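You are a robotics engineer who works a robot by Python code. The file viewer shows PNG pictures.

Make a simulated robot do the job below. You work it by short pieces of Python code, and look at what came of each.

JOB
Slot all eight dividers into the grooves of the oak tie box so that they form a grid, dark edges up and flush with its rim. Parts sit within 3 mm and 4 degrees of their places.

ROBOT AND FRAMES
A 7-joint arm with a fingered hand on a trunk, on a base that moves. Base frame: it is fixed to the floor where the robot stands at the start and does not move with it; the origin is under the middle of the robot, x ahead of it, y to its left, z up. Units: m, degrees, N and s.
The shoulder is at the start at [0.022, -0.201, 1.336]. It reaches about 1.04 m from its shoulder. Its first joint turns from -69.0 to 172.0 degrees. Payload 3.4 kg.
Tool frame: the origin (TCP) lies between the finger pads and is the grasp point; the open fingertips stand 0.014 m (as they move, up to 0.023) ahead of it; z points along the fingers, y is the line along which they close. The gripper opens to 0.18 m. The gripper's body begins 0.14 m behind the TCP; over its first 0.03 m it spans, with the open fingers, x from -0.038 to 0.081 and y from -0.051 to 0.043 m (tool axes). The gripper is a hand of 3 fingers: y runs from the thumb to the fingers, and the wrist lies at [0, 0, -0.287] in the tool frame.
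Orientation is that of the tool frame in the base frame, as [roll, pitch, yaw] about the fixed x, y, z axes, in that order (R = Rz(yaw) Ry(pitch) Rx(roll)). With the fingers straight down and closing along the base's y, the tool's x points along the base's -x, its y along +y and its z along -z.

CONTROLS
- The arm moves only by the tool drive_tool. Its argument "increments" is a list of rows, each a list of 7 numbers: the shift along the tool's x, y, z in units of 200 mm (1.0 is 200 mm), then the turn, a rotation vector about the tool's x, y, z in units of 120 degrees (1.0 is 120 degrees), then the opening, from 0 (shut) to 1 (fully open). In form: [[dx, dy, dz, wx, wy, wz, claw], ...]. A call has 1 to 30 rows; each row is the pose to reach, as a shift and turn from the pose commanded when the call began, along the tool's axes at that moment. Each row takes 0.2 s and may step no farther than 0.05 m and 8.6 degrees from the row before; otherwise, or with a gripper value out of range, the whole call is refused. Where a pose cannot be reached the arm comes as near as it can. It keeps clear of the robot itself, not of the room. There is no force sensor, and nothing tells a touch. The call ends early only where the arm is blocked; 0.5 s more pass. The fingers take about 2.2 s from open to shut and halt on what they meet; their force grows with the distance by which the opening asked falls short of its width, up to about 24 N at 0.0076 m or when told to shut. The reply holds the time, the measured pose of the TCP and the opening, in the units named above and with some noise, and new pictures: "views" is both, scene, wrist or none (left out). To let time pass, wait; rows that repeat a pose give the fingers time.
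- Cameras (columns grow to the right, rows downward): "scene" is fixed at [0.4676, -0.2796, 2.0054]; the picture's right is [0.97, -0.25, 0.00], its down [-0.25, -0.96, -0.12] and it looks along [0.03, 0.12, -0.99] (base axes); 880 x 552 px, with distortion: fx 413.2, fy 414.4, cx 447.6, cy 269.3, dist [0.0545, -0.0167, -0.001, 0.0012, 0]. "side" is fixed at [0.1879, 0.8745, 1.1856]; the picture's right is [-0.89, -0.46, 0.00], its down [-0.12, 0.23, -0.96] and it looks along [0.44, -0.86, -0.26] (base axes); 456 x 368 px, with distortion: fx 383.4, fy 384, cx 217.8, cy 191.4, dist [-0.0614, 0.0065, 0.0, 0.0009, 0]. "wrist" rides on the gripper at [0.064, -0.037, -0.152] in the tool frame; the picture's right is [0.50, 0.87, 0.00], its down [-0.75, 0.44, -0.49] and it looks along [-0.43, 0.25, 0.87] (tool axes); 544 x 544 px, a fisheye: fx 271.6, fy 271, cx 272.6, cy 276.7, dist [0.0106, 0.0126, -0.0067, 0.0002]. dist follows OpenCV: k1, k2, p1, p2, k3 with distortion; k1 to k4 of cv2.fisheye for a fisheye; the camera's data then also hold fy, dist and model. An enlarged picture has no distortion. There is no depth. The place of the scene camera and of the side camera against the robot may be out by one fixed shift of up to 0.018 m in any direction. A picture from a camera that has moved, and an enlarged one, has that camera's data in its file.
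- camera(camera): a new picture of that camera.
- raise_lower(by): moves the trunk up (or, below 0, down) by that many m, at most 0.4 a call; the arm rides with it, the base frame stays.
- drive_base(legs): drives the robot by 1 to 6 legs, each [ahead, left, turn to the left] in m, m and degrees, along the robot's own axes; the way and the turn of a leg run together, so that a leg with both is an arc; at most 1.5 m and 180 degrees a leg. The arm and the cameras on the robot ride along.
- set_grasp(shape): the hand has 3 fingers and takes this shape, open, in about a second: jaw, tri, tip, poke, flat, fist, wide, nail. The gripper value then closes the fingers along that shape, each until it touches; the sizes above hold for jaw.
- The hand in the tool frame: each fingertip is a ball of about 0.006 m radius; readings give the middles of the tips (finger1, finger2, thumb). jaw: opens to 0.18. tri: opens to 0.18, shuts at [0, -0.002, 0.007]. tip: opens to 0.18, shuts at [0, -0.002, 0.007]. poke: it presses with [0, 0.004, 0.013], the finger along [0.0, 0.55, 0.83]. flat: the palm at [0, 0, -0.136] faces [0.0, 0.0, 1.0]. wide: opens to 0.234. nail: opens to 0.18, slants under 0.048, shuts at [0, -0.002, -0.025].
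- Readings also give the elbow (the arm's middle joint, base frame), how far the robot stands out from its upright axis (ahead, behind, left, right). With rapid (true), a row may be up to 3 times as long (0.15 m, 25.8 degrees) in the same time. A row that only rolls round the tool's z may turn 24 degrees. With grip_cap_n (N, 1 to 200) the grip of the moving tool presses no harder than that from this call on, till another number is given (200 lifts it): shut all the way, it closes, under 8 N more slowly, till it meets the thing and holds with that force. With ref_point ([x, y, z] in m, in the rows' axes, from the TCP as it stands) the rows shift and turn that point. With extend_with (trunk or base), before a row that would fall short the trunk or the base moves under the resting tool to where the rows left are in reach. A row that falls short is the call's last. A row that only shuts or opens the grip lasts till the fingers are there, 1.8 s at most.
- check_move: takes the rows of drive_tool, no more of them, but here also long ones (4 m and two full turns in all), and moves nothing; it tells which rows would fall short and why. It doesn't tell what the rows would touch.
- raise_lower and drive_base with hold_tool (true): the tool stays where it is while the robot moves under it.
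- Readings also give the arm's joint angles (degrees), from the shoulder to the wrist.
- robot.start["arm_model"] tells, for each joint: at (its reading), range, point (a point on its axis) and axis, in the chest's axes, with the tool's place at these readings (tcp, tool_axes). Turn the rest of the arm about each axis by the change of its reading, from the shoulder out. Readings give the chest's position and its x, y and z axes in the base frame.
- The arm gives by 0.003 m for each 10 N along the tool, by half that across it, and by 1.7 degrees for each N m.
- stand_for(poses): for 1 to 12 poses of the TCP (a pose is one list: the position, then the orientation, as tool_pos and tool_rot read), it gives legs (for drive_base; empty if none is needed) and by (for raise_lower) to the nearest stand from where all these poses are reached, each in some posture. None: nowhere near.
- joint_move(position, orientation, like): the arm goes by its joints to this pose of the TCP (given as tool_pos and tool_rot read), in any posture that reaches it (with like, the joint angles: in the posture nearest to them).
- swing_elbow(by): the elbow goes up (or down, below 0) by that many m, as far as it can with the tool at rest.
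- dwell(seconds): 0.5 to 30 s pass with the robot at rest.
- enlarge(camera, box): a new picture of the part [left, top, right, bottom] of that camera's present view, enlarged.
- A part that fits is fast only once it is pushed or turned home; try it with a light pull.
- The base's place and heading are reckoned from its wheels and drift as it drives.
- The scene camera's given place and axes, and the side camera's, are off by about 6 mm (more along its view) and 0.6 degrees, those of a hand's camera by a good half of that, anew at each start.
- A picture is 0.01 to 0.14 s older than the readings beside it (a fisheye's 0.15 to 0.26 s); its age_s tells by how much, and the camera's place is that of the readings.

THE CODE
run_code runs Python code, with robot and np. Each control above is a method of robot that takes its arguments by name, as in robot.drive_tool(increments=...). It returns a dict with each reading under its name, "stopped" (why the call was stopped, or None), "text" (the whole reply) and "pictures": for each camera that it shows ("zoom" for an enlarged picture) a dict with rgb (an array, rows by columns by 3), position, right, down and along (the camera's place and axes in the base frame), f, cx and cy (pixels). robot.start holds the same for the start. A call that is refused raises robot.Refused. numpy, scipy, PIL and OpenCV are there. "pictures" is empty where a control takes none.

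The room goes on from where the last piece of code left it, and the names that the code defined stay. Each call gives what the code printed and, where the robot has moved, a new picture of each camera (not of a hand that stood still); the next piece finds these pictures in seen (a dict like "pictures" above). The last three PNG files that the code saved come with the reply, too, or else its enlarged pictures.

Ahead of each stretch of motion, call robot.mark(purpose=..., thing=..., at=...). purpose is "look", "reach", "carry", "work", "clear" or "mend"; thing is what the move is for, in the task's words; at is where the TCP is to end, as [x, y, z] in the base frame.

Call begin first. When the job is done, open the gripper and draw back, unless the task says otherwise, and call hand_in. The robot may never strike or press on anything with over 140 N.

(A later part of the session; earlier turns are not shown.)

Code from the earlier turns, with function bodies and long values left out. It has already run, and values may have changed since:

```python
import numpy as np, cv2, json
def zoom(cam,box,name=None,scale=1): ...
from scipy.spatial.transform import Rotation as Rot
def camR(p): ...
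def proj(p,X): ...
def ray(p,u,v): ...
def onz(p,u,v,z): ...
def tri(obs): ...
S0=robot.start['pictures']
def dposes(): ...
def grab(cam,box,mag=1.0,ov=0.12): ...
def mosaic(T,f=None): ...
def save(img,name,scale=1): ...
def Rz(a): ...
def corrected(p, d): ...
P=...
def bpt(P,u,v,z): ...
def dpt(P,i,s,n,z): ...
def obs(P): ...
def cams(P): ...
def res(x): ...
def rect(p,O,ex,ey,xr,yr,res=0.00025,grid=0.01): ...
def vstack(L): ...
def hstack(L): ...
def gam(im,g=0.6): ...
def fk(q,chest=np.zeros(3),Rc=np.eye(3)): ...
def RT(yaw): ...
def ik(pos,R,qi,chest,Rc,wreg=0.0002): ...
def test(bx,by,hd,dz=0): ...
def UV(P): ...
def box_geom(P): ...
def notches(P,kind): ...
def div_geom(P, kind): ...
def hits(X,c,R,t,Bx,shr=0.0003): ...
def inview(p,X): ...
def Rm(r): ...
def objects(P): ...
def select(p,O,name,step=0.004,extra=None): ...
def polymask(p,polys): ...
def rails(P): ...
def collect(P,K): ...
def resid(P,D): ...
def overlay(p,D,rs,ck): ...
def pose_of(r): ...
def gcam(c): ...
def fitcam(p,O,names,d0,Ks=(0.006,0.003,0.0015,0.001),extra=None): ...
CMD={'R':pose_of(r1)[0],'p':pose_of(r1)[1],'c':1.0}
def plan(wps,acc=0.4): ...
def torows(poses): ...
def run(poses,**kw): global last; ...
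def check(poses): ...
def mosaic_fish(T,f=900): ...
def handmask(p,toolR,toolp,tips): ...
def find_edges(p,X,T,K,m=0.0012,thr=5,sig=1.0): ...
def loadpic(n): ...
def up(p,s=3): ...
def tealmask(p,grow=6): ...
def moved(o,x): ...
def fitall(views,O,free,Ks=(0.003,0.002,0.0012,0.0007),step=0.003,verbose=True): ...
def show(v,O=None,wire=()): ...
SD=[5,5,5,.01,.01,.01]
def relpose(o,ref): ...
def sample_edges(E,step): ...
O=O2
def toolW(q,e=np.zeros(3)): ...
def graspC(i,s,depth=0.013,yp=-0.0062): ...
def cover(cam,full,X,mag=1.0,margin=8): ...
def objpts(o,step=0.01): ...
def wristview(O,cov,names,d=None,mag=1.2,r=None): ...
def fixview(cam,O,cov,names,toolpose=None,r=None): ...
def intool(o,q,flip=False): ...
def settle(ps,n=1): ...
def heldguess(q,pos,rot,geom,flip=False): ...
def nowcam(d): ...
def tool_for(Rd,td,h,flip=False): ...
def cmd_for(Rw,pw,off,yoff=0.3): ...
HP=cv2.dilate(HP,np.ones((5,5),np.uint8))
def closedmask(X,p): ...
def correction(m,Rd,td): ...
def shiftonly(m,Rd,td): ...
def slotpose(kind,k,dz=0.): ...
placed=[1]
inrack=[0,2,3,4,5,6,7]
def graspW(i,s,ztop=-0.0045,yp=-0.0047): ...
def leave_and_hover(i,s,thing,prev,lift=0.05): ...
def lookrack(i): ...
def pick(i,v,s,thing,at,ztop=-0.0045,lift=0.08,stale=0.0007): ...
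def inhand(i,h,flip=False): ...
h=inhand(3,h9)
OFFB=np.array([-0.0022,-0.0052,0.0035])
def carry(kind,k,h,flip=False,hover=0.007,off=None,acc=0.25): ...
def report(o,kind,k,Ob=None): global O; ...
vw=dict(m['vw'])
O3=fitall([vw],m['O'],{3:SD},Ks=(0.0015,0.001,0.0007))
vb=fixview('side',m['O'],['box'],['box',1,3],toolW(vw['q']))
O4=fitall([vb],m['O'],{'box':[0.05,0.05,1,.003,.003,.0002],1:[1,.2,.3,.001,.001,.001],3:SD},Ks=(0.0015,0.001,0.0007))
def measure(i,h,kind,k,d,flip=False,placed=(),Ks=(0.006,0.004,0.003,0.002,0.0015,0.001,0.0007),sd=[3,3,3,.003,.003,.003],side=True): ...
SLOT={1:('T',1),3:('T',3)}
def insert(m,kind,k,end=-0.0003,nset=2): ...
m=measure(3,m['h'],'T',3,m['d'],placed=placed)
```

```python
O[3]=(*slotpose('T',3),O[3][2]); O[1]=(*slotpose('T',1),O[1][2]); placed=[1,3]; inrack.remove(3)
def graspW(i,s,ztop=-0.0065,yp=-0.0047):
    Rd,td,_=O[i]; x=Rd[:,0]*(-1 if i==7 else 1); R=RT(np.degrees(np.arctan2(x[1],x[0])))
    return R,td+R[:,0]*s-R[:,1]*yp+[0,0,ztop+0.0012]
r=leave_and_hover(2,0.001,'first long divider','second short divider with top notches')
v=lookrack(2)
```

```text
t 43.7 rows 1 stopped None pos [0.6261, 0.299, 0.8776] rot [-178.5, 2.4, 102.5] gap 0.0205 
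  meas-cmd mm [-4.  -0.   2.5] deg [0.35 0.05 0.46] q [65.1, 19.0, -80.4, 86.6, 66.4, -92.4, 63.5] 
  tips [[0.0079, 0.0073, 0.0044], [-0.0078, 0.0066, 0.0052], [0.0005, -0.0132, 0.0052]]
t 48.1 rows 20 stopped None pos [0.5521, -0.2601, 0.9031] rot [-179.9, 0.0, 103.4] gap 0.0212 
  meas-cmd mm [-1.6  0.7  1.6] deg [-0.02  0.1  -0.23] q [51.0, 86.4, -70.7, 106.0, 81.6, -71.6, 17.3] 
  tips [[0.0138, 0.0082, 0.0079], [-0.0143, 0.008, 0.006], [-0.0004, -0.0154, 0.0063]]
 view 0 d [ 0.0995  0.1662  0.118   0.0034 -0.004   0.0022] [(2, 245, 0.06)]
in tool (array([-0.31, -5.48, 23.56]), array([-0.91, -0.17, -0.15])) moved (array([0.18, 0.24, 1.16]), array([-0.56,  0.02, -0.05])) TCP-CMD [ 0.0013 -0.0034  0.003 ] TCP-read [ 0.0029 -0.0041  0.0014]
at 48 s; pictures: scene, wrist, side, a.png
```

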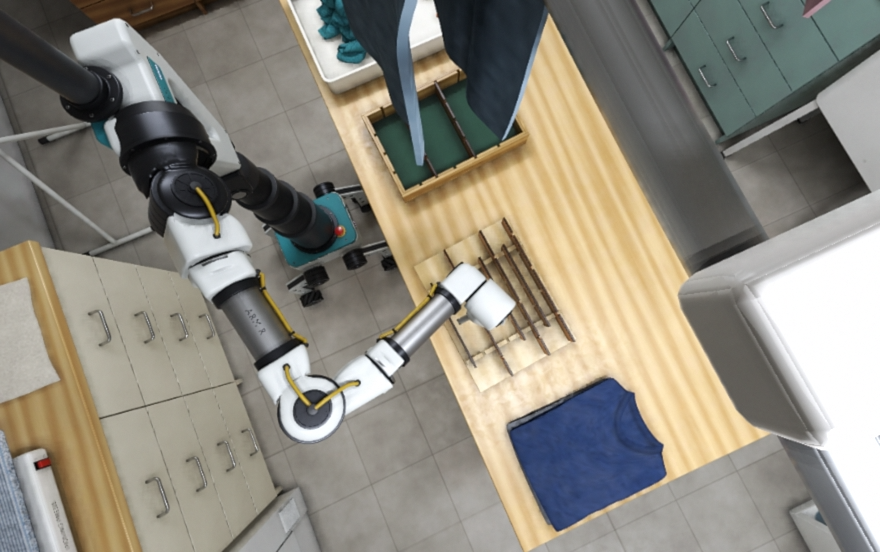

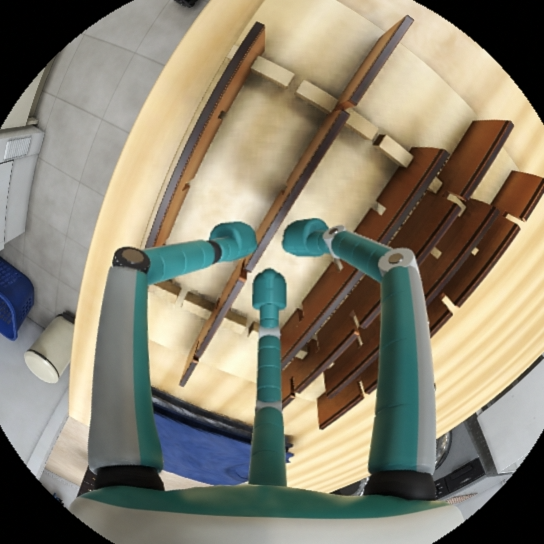

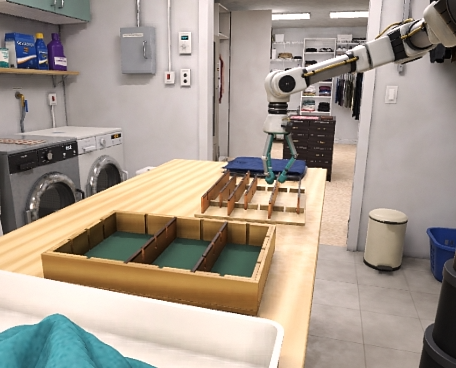

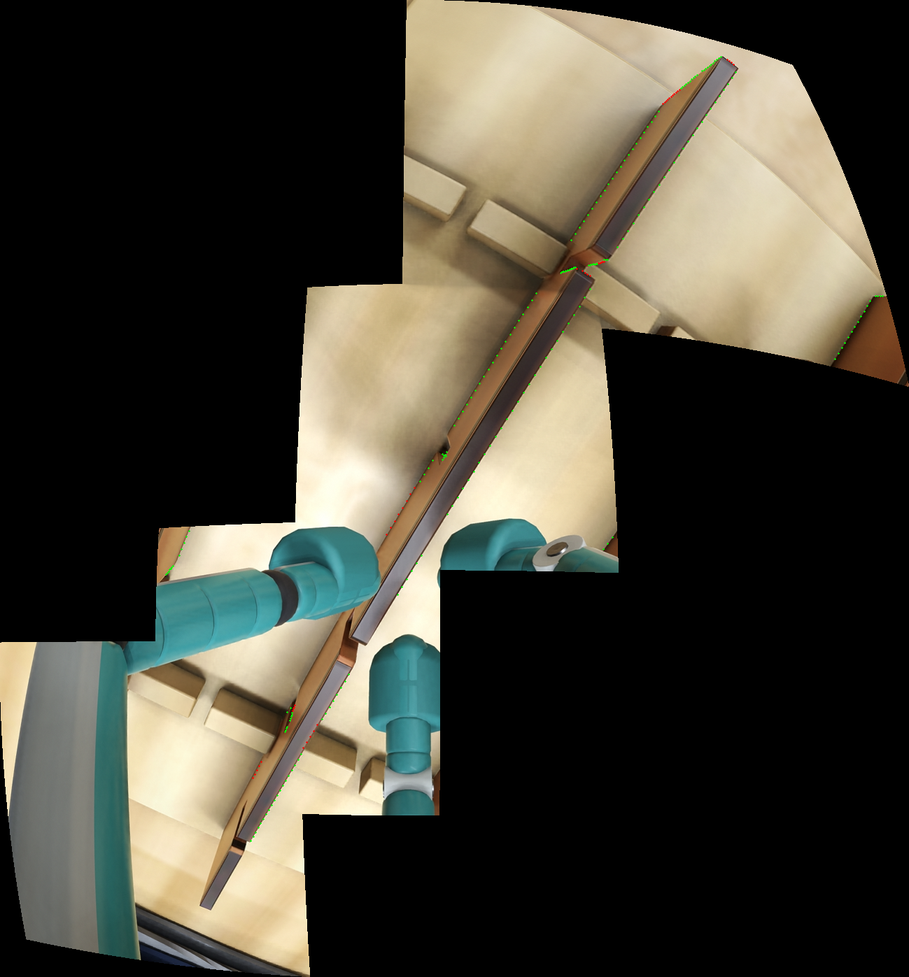

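```python
HO=cv2.dilate(HP,np.ones((9,21),np.uint8))
def openmask(X,p):
    q=dict(S0['wrist']); q.update({k:p[k] for k in('position','right','down','along')}); uv=np.clip(np.round(proj(q,X)).astype(int),0,543)
    m=HO.copy(); cv2.rectangle(m,(380,245),(440,490),1,-1); return m[uv[:,1],uv[:,0]]>0
def lookrack(i):
    nb=sorted(inrack,key=lambda j:abs(j-i))[:3]; Oh={j:O[j] for j in inrack+['rails','box']}
    v=wristview(Oh,nb,inrack,d=np.array([-0.1,0,0.25,0.002,-0.0035,0.001]),mag=1.35); v['p']['mask']&=~tealmask(v['p'],8); v['extra']=openmask
    v['sd']=[0.1,0.1,0.1,.002,.002,.002]
    O2=fitall([v],Oh,{},Ks=(0.004,0.003,0.002,0.001,0.0007),verbose=2)
    print('in tool',intool(O2[i],v['q'],i==7),'TCP-CMD',toolW(v['q'])[1]-CMD['p'],'TCP-read',toolW(v['q'])[1]-pose_of(last)[1])
    save(show(v),'a',0.7); return v
v=lookrack(2)
def sidecheck(name='b'):
    Oh={n:O[n] for n in ['box']+placed}; vb=fixview('side',Oh,['box'],['box']+placed); vb['free']=True; vb['d']=vb['d'].copy(); vb['sd']=[.1,.1,.1,.001,.001,.001]
    O4=fitall([vb],Oh,{n:([1,.5,.2,.0003,.001,.002] if SLOT[n][0]!='L' else [1,.5,.02,.002,.0003,.002]) for n in placed},Ks=(0.002,0.0015,0.001,0.0007))
    for n in placed: print(n,end=''); report(O4[n],*SLOT[n])
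    save(vb['p']['rgb'],name,0.9)
sidecheck()
```

```text
view 0 d [-0.0397  0.089   0.1181  0.0031 -0.0034  0.0021] [(0, 179, 0.06), (2, 318, 0.09), (4, 174, 0.06), (5, 184, 0.17), (6, 16, 0.06), (7, 3, 0.06)]
in tool (array([-0.69, -5.24, 24.79]), array([-0.3,  0. , -0.2])) TCP-CMD [ 0.0012 -0.0031  0.0031] TCP-read [ 0.0028 -0.0038  0.0015]
 view 0 d [-0.2372  0.4628 -0.3142 -0.0047 -0.003  -0.0068] [('box', 1086, 0.08), (1, 191, 0.05), (3, 192, 0.04)]
1  vs slot (array([-0.02,  0.06,  0.03]), array([-0.72,  0.13, -0.03])) ends [array([-0.13, -0.65, -0.25]), array([-0.13, -0.5 ,  0.31])]
3  vs slot (array([-0.08,  0.39,  0.27]), array([-0.23,  0.03, -0.  ])) ends [array([-0.11,  0.18,  0.2 ]), array([-0.11,  0.19,  0.34])]
at 48 s; pictures: a.png, b.png
```

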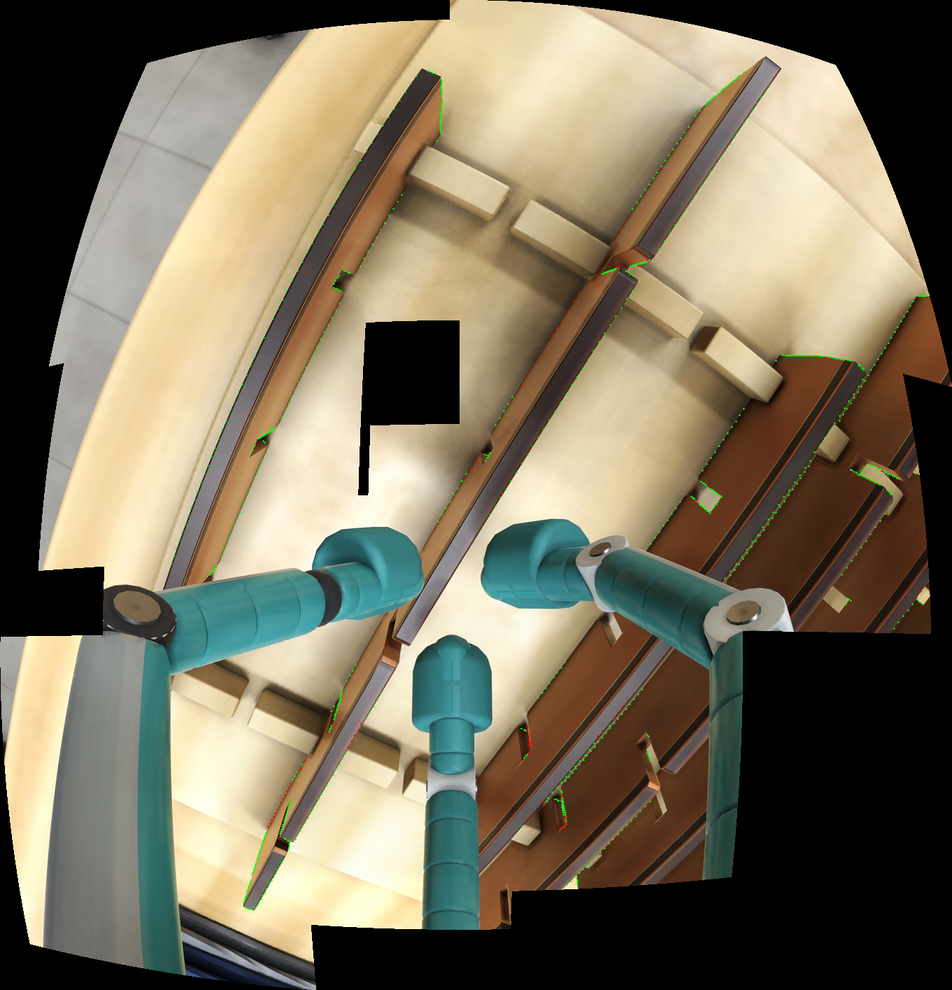

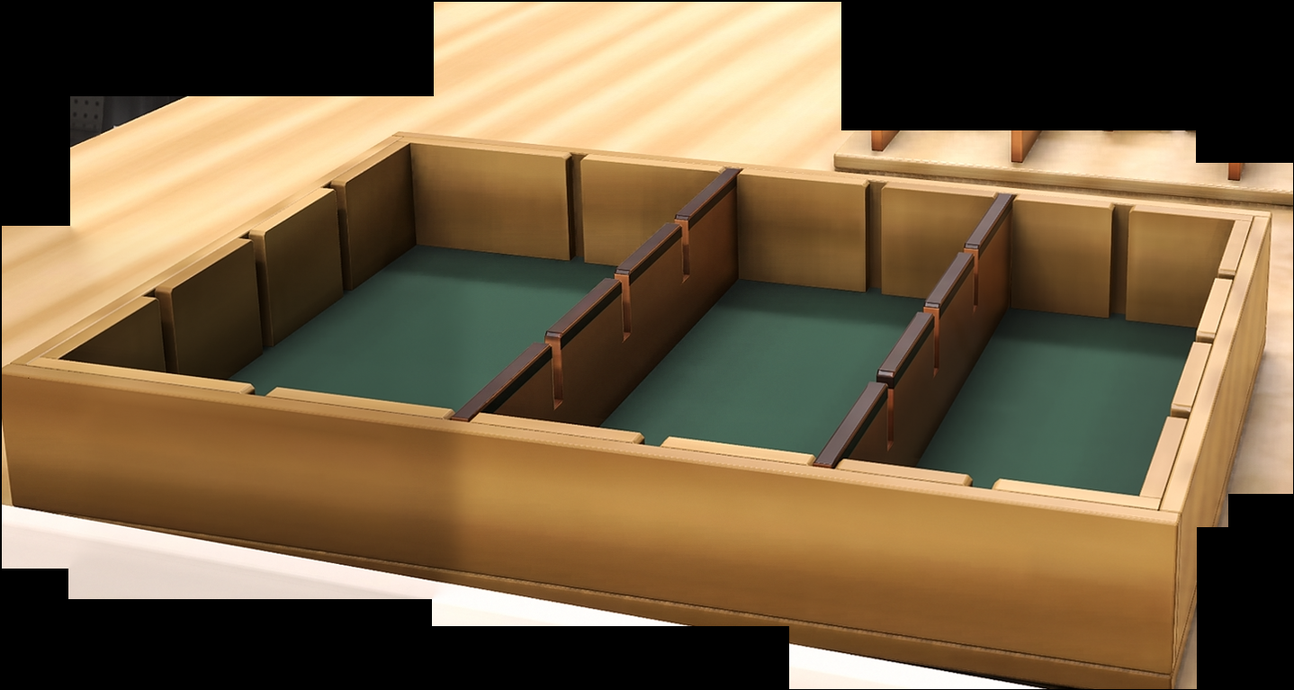

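```python
pick(2,v,0.001,'first long divider',bpt(P,0,-P['dv'],0)+[0.002,0.005,-0.007],ztop=-0.0065,stale=0.0)
h=inhand(2,(np.array([-1.5,-4.3,-6.]),np.array([-0.5,0,-0.3])))
```

```text
t 50.4 rows 5 stopped None pos [0.5515, -0.2589, 0.8724] rot [179.8, 0.2, 104.0] gap 0.0114 
  meas-cmd mm [-1.5  1.7  1. ] deg [-0.24  0.01  0.17] q [48.5, 85.0, -72.1, 104.6, 79.6, -67.8, 17.3] 
  tips [[0.0048, 0.0055, 0.0061], [-0.0039, 0.005, 0.005], [0.0002, -0.0075, 0.0051]]
t 52.6 rows 9 stopped None pos [0.5517, -0.2616, 0.9532] rot [179.7, 0.3, 104.0] gap 0.0107 
  meas-cmd mm [-1.3 -1.   1.8] deg [-0.31 -0.11  0.17] q [52.8, 89.2, -66.4, 109.1, 84.2, -76.8, 16.8] 
  tips [[0.004, 0.0046, 0.0048], [-0.0029, 0.0044, 0.0053], [0.0004, -0.0092, 0.0066]]
in tool (array([-1.87, -4.36, -7.3 ]), array([-1.06,  0.08, -0.63])) 368 0.03426476559010043
at 53 s; pictures: scene, wrist, side, a.png
```

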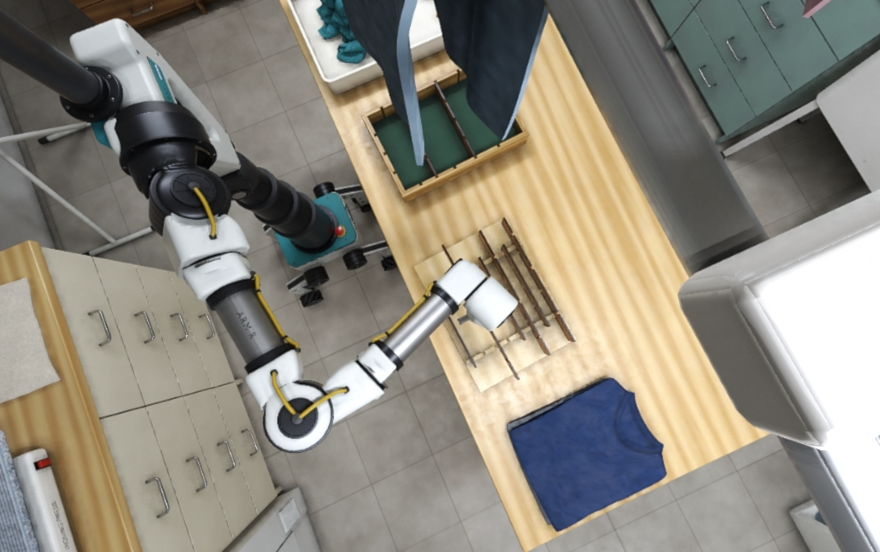

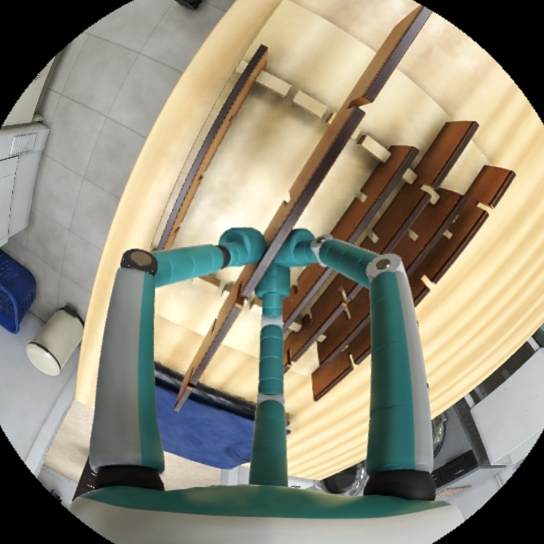

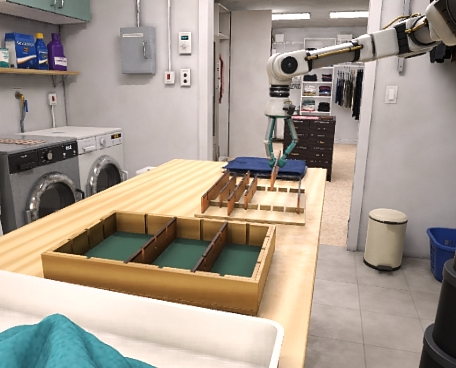

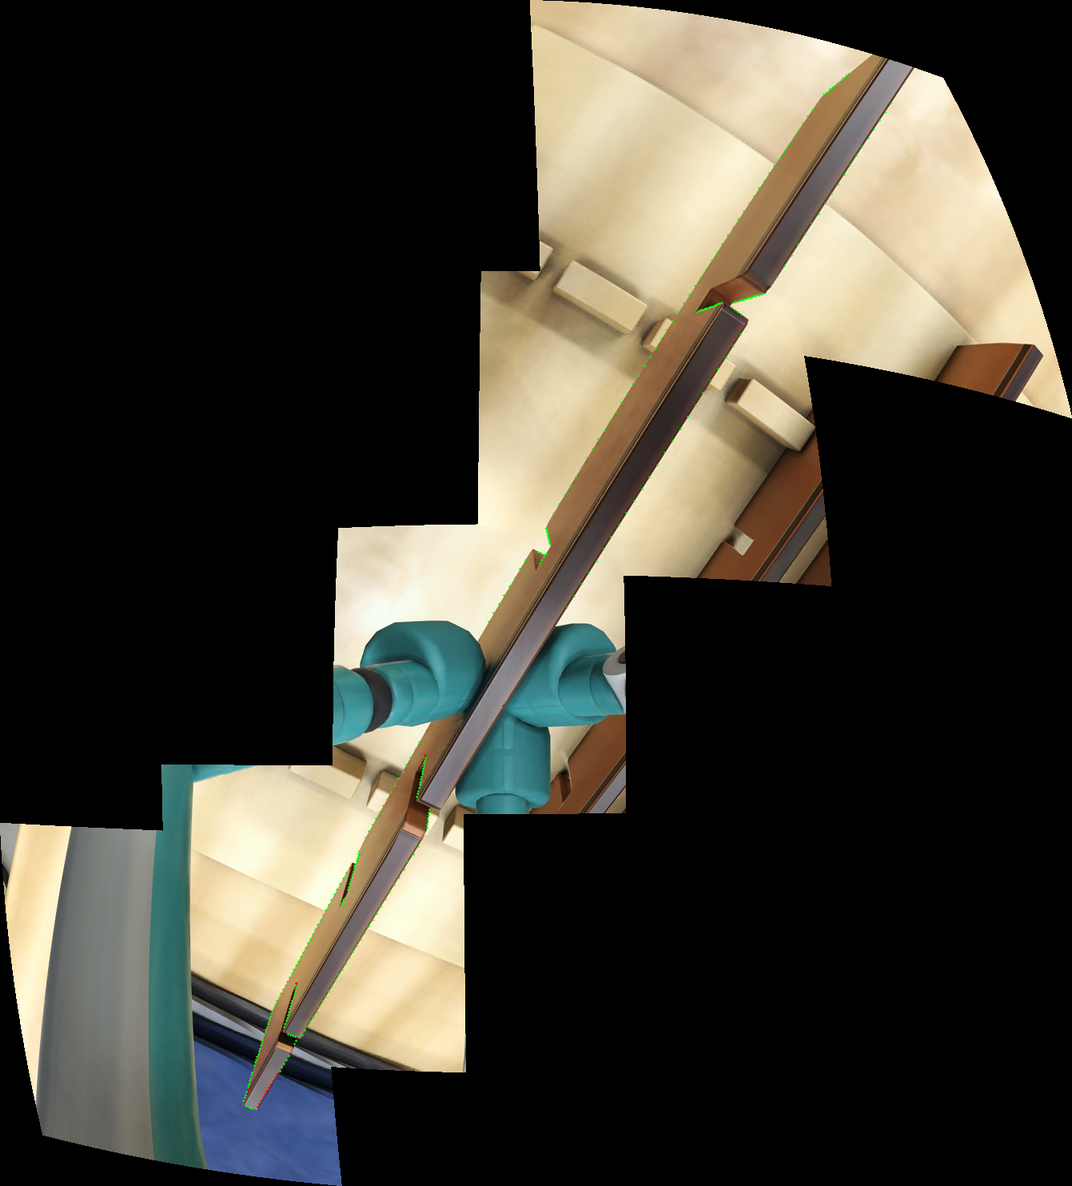

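```python
SLOT[2]=('L',0)
carry('L',0,h,hover=0.008,acc=0.2)
m=measure(2,h,'L',0,[-0.05,-0.05,0.25,0,-0.006,0.002],placed=placed)
```

```text
every row is in reach
fingertips at the last pose, as now bent (base frame): [[0.615, 0.208, 0.927], [0.608, 0.207, 0.927], [0.608, 0.22, 0.926]]
t 56.9 rows 21 stopped None pos [0.6107, 0.2106, 0.9327] rot [-178.9, -0.1, 11.9] gap 0.0107 
  meas-cmd mm [-2.  -0.1  2.8] deg [ 0.08 -0.17  0.17] q [62.7, 34.6, -71.8, 105.1, 68.8, -96.3, 153.8] 
  tips [[0.004, 0.0046, 0.0048], [-0.0029, 0.0044, 0.0053], [0.0004, -0.0092, 0.0066]]
 view 0 d [-0.0325 -0.0156  0.2586  0.0007 -0.0068  0.0025] [('box', 1003, 0.06), (2, 365, 0.04), (1, 133, 0.04), (3, 182, 0.07)]
in tool (array([-1.79, -4.41, -7.14]), array([-1.26,  0.01, -0.71]))
  vs slot (array([ 0.13, -2.22, 57.73]), array([-0.16, -0.07,  0.19])) ends [array([ 0.19, -1.71, 57.95]), array([ 0.19, -3.01, 57.51])]
 placed 1 (array([-0.09, -0.47,  0.4 ]), array([0.2 , 0.03, 0.05]))
 placed 3 (array([-0.26,  0.18, -0.5 ]), array([ 0.42, -0.24, -0.05]))
TCP-CMD [-0.0016 -0.0074  0.0034] [ 0.0742 -0.1265  0.484 ]
side check
  vs slot (array([ 0.31, -1.37, 57.2 ]), array([-1.93, -0.12,  0.22])) ends [array([ 0.41, -2.32, 57.59]), array([ 0.41, -3.77, 56.86])]
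at 57 s; pictures: scene, wrist, side, a.png, b.png
```

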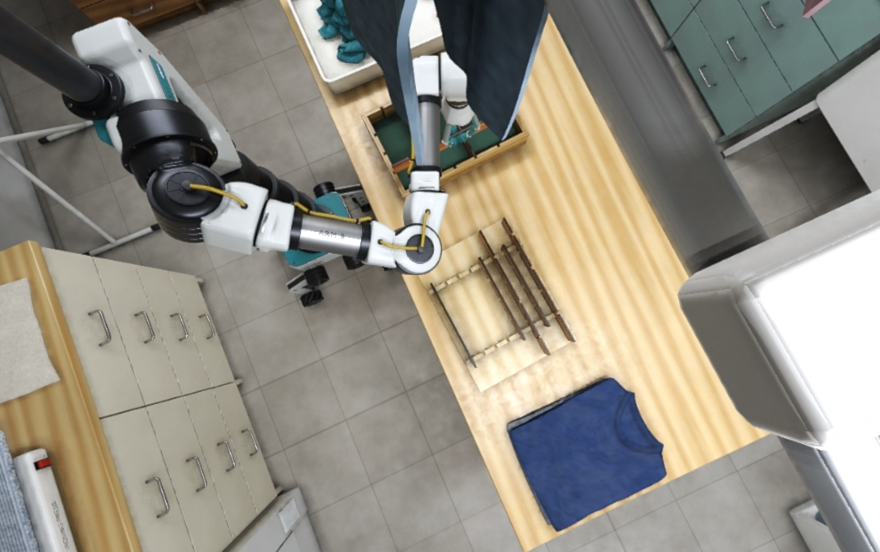

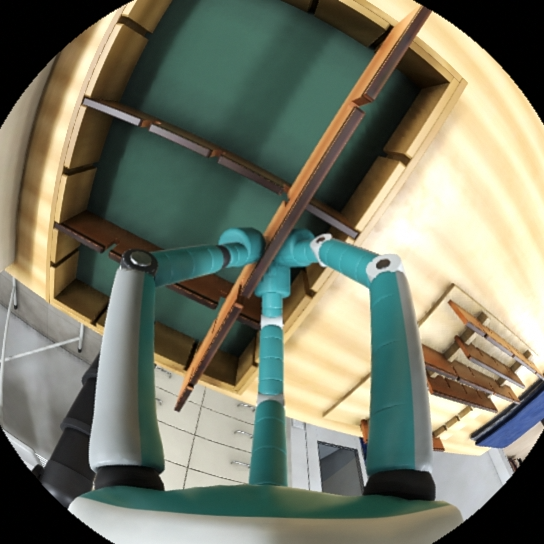

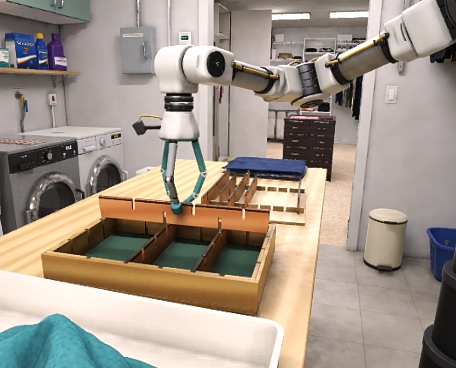

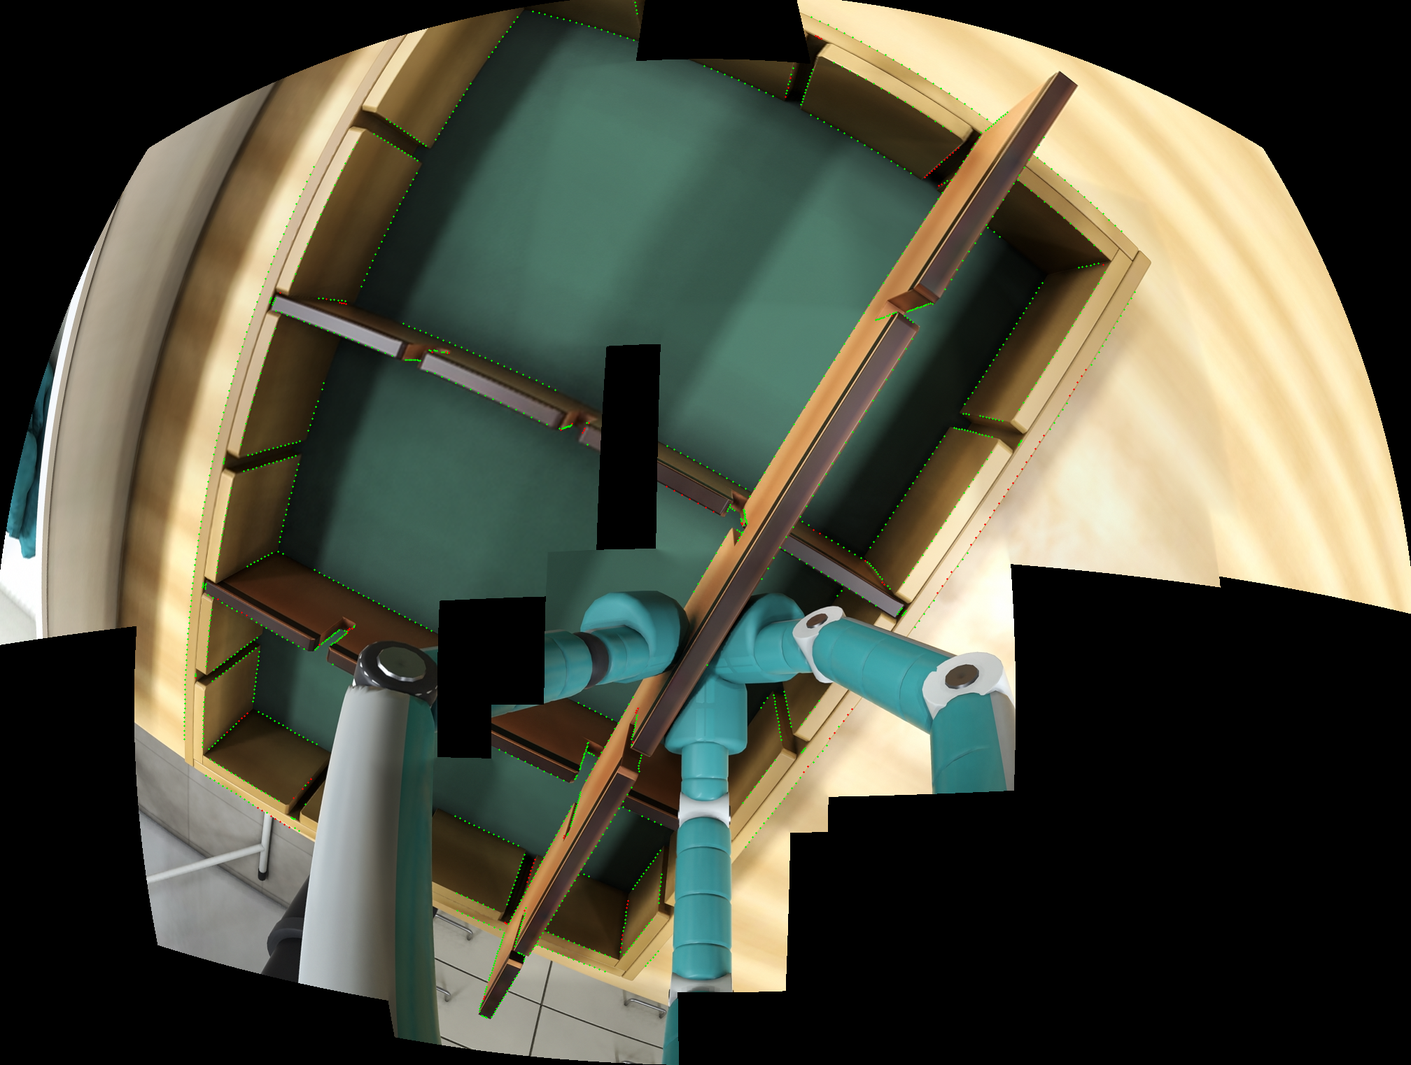

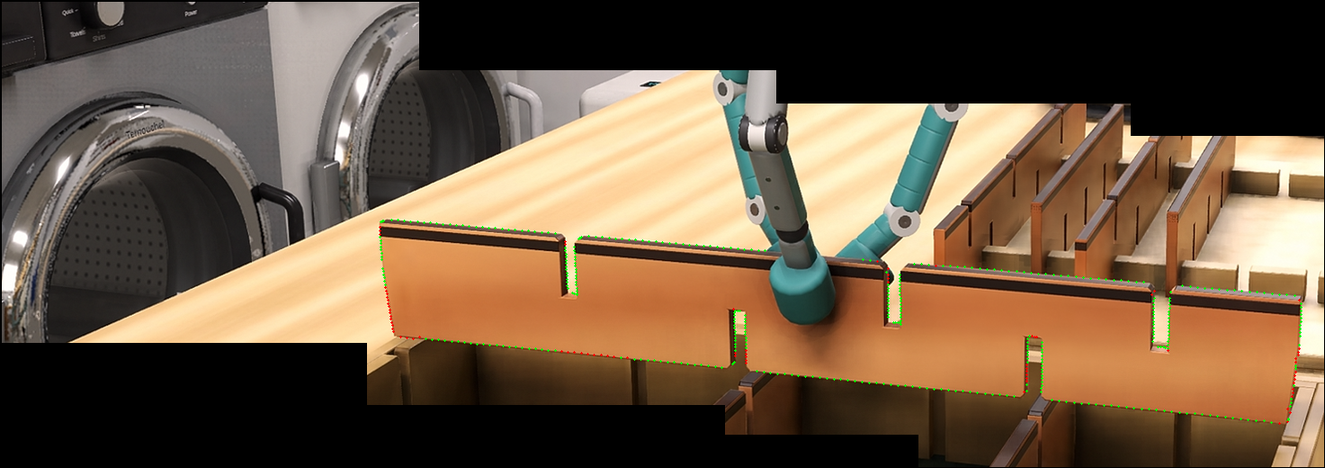

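```python
R,p=correction(m,*slotpose('L',0,0.0525))
run(settle(plan([dict(p=p,R=R,v=0.004)]),2))
m=measure(2,m['h'],'L',0,m['d'],placed=placed,side=False)
```

```text
t 57.8 rows 4 stopped None pos [0.6092, 0.2128, 0.926] rot [-178.9, -0.1, 11.9] gap 0.0107 
  meas-cmd mm [-2.9 -0.   1.3] deg [-0.06 -0.27  0.36] q [62.3, 34.3, -72.0, 104.8, 68.3, -96.0, 153.8] 
  tips [[0.004, 0.0046, 0.0048], [-0.0029, 0.0044, 0.0053], [0.0004, -0.0092, 0.0066]]
 view 0 d [-0.1115  0.0908  0.2387  0.0008 -0.0075  0.0015] [('box', 968, 0.05), (2, 357, 0.04), (1, 137, 0.03), (3, 163, 0.06)]
in tool (array([-1.86, -4.39, -7.14]), array([-1.27,  0.04, -0.75]))
  vs slot (array([ 0.01,  0.01, 52.59]), array([-0.15, -0.08,  0.26])) ends [array([ 0.09,  0.75, 52.85]), array([ 0.08, -0.99, 52.32])]
 placed 1 (array([-0.14, -0.58,  0.53]), array([ 0.21, -0.06, -0.02]))
 placed 3 (array([-0.35,  0.14, -0.52]), array([ 0.47, -0.35, -0.07]))
TCP-CMD [-0.0015 -0.0074  0.0035] [-0.0561 -0.2136  0.7088]
at 58 s; pictures: scene, wrist, side, a.png
```

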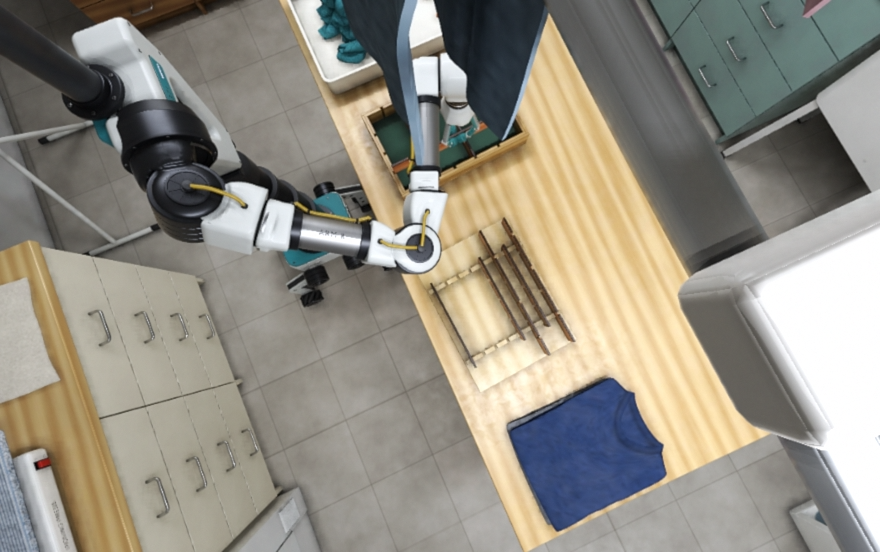

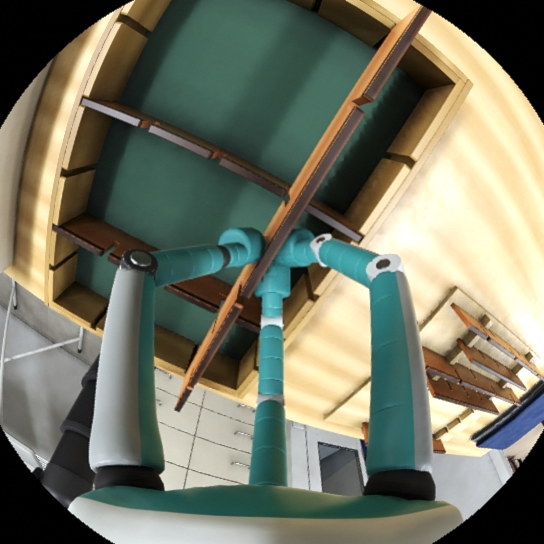

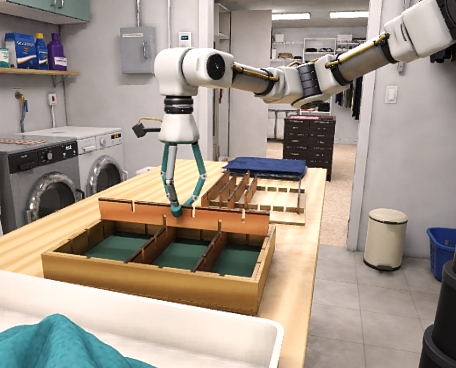

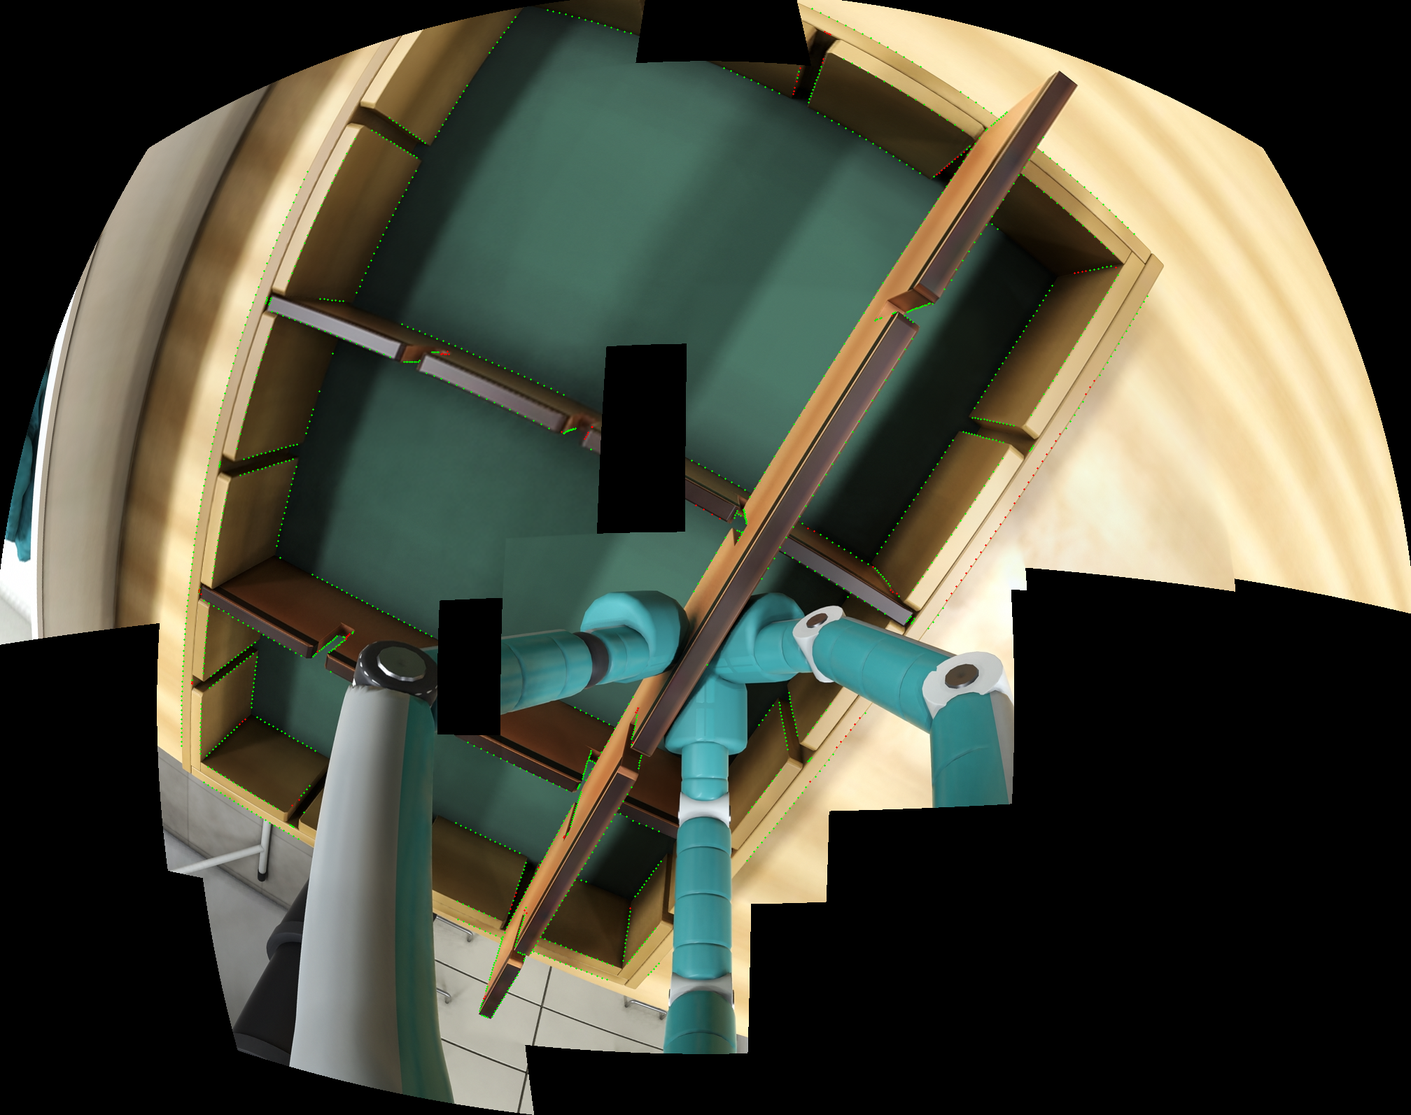

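```python
def insert(m,kind,k,end=-0.0003,nset=2):
    z0=relpose(m['pose'],slotpose(kind,k))[0][2]/1000
    R,p=correction(m,*slotpose(kind,k,z0)); dn=lambda z:p+[0,0,z-z0]
    w=[dict(p=dn(z0-0.0015),R=R,v=0.002),dict(p=dn(0.044),v=0.004),dict(p=dn(0.029),v=0.008),dict(p=dn(max(0.020,end+0.0035)),v=0.004),dict(p=dn(end+0.003),v=0.008),dict(p=dn(end),v=0.003)]
    return run(settle(plan(w),nset))
insert(m,'L',0)
m=measure(2,m['h'],'L',0,m['d'],placed=placed)
```

```text
t 61.1 rows 13 stopped None pos [0.6103, 0.2136, 0.8754] rot [-178.6, 0.5, 11.4] gap 0.0108 
  meas-cmd mm [-1.8  0.8  3.6] deg [-0.01  0.26  0.12] q [59.0, 33.5, -74.6, 100.9, 64.9, -91.0, 152.2] 
  tips [[0.004, 0.0046, 0.0048], [-0.0029, 0.0044, 0.0053], [0.0004, -0.0092, 0.0066]]
 view 0 d [-0.068   0.0205  0.228   0.0011 -0.0074  0.0025] [('box', 816, 0.06), (2, 286, 0.04), (1, 121, 0.09), (3, 100, 0.02)]
in tool (array([-1.92, -4.28, -6.96]), array([-1.1 ,  0.29, -0.99]))
  vs slot (array([-0.16, -0.02,  0.05]), array([ 0.35,  0.1 , -0.  ])) ends [array([-0.22,  0.29, -0.27]), array([-0.27,  0.3 ,  0.37])]
 placed 1 (array([-0.09,  0.27,  0.59]), array([ 0.11, -0.04, -0.07]))
 placed 3 (array([-0.72,  0.11, -0.07]), array([ 0.51, -0.02, -0.03]))
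TCP-CMD [-0.0017 -0.0073  0.004 ] [0.0515 0.1742 0.4673]
side check
  vs slot (array([ 0.59, -1.29, -0.23]), array([-0.81, -0.19,  0.35])) ends [array([ 0.77, -0.85,  0.39]), array([ 0.73, -3.15, -0.84])]
at 61 s; pictures: scene, wrist, side, a.png, b.png
```

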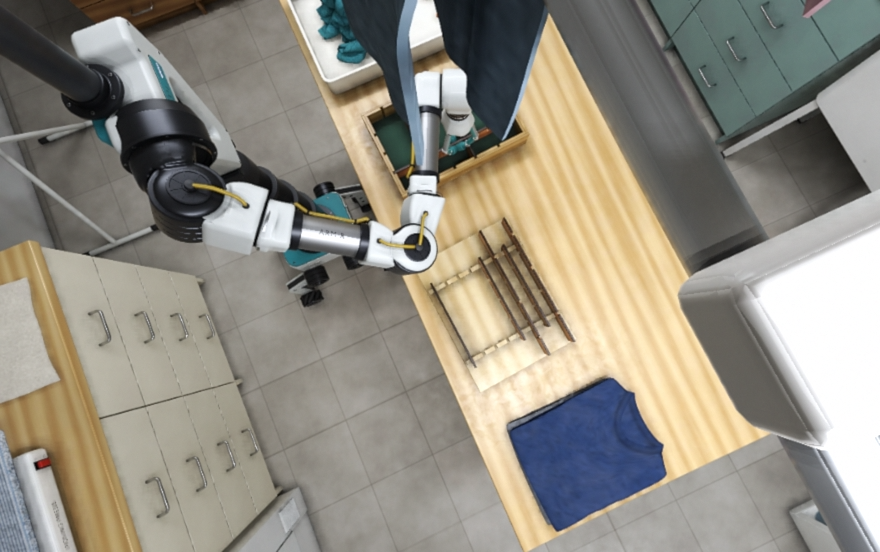

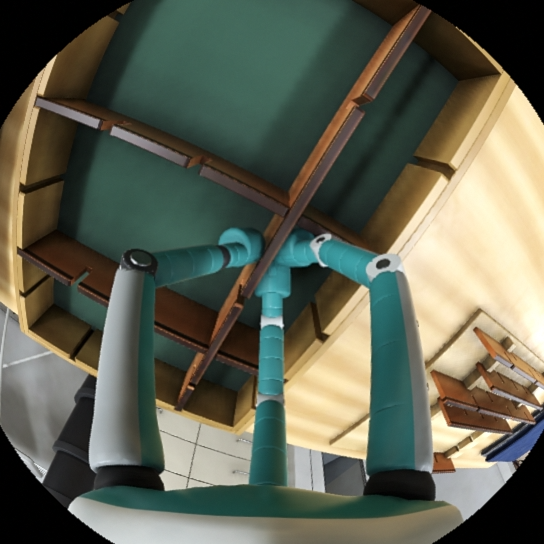

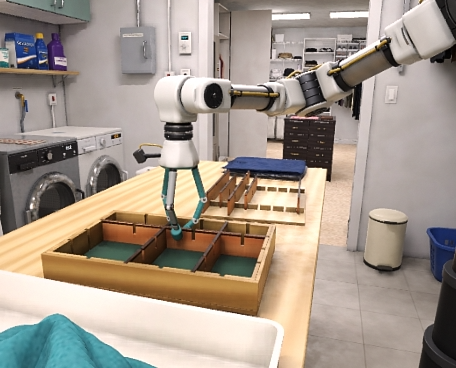

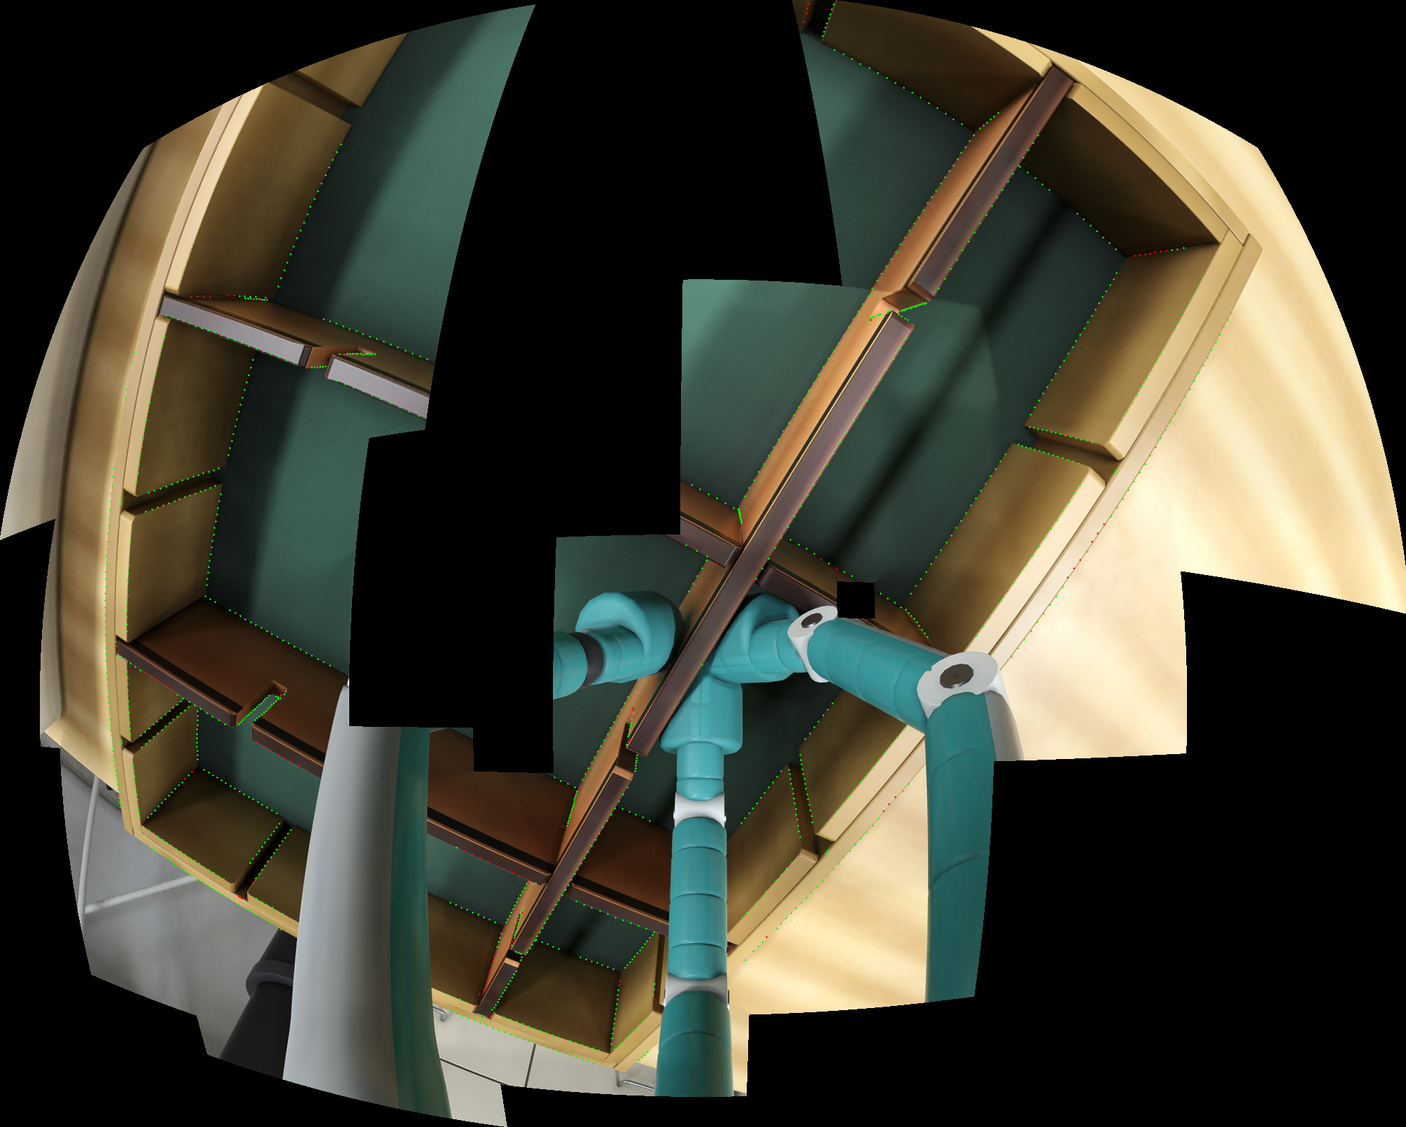

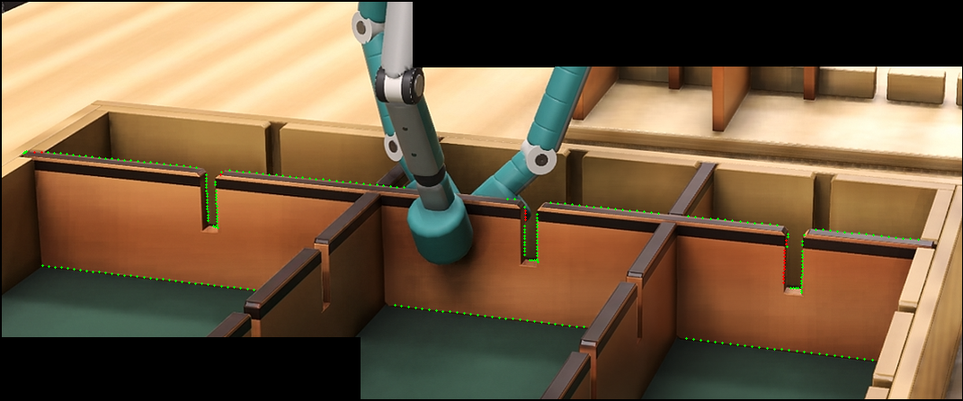

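```python
O[2]=(*slotpose('L',0),O[2][2]); placed.append(2); inrack.remove(2)
r=leave_and_hover(5,0.001,'second long divider','first long divider')
v=lookrack(5)
```

```text
t 62.6 rows 1 stopped None pos [0.6087, 0.2132, 0.874] rot [-178.6, 0.5, 11.4] gap 0.0199 
  meas-cmd mm [-3.4  0.4  2.2] deg [-0.01  0.26  0.12] q [58.9, 33.5, -74.6, 100.9, 64.8, -90.9, 152.2] 
  tips [[0.0102, 0.0074, 0.0057], [-0.013, 0.008, 0.0072], [0.0003, -0.0162, 0.0071]]
t 67.2 rows 20 stopped None pos [0.6622, -0.2332, 0.9021] rot [179.9, -0.2, 103.7] gap 0.0216 
  meas-cmd mm [-1.6  0.2  0.5] deg [ 0.22 -0.05  0.06] q [59.2, 69.4, -70.1, 85.9, 79.8, -79.7, 12.0] 
  tips [[0.0152, 0.0085, 0.0071], [-0.0139, 0.0076, 0.0067], [0.0003, -0.0162, 0.0071]]
 view 0 d [-0.0727 -0.1645  0.3078  0.0015 -0.0023  0.0013] [(4, 154, 0.07), (5, 320, 0.04), (6, 142, 0.11), (7, 212, 0.07)]
in tool (array([-1.09, -3.73, 23.44]), array([ 0.04, -0.02,  0.01])) TCP-CMD [-0.0005 -0.0032  0.0018] TCP-read [ 0.0011 -0.0034  0.0012]
at 67 s; pictures: scene, wrist, side, a.png
```

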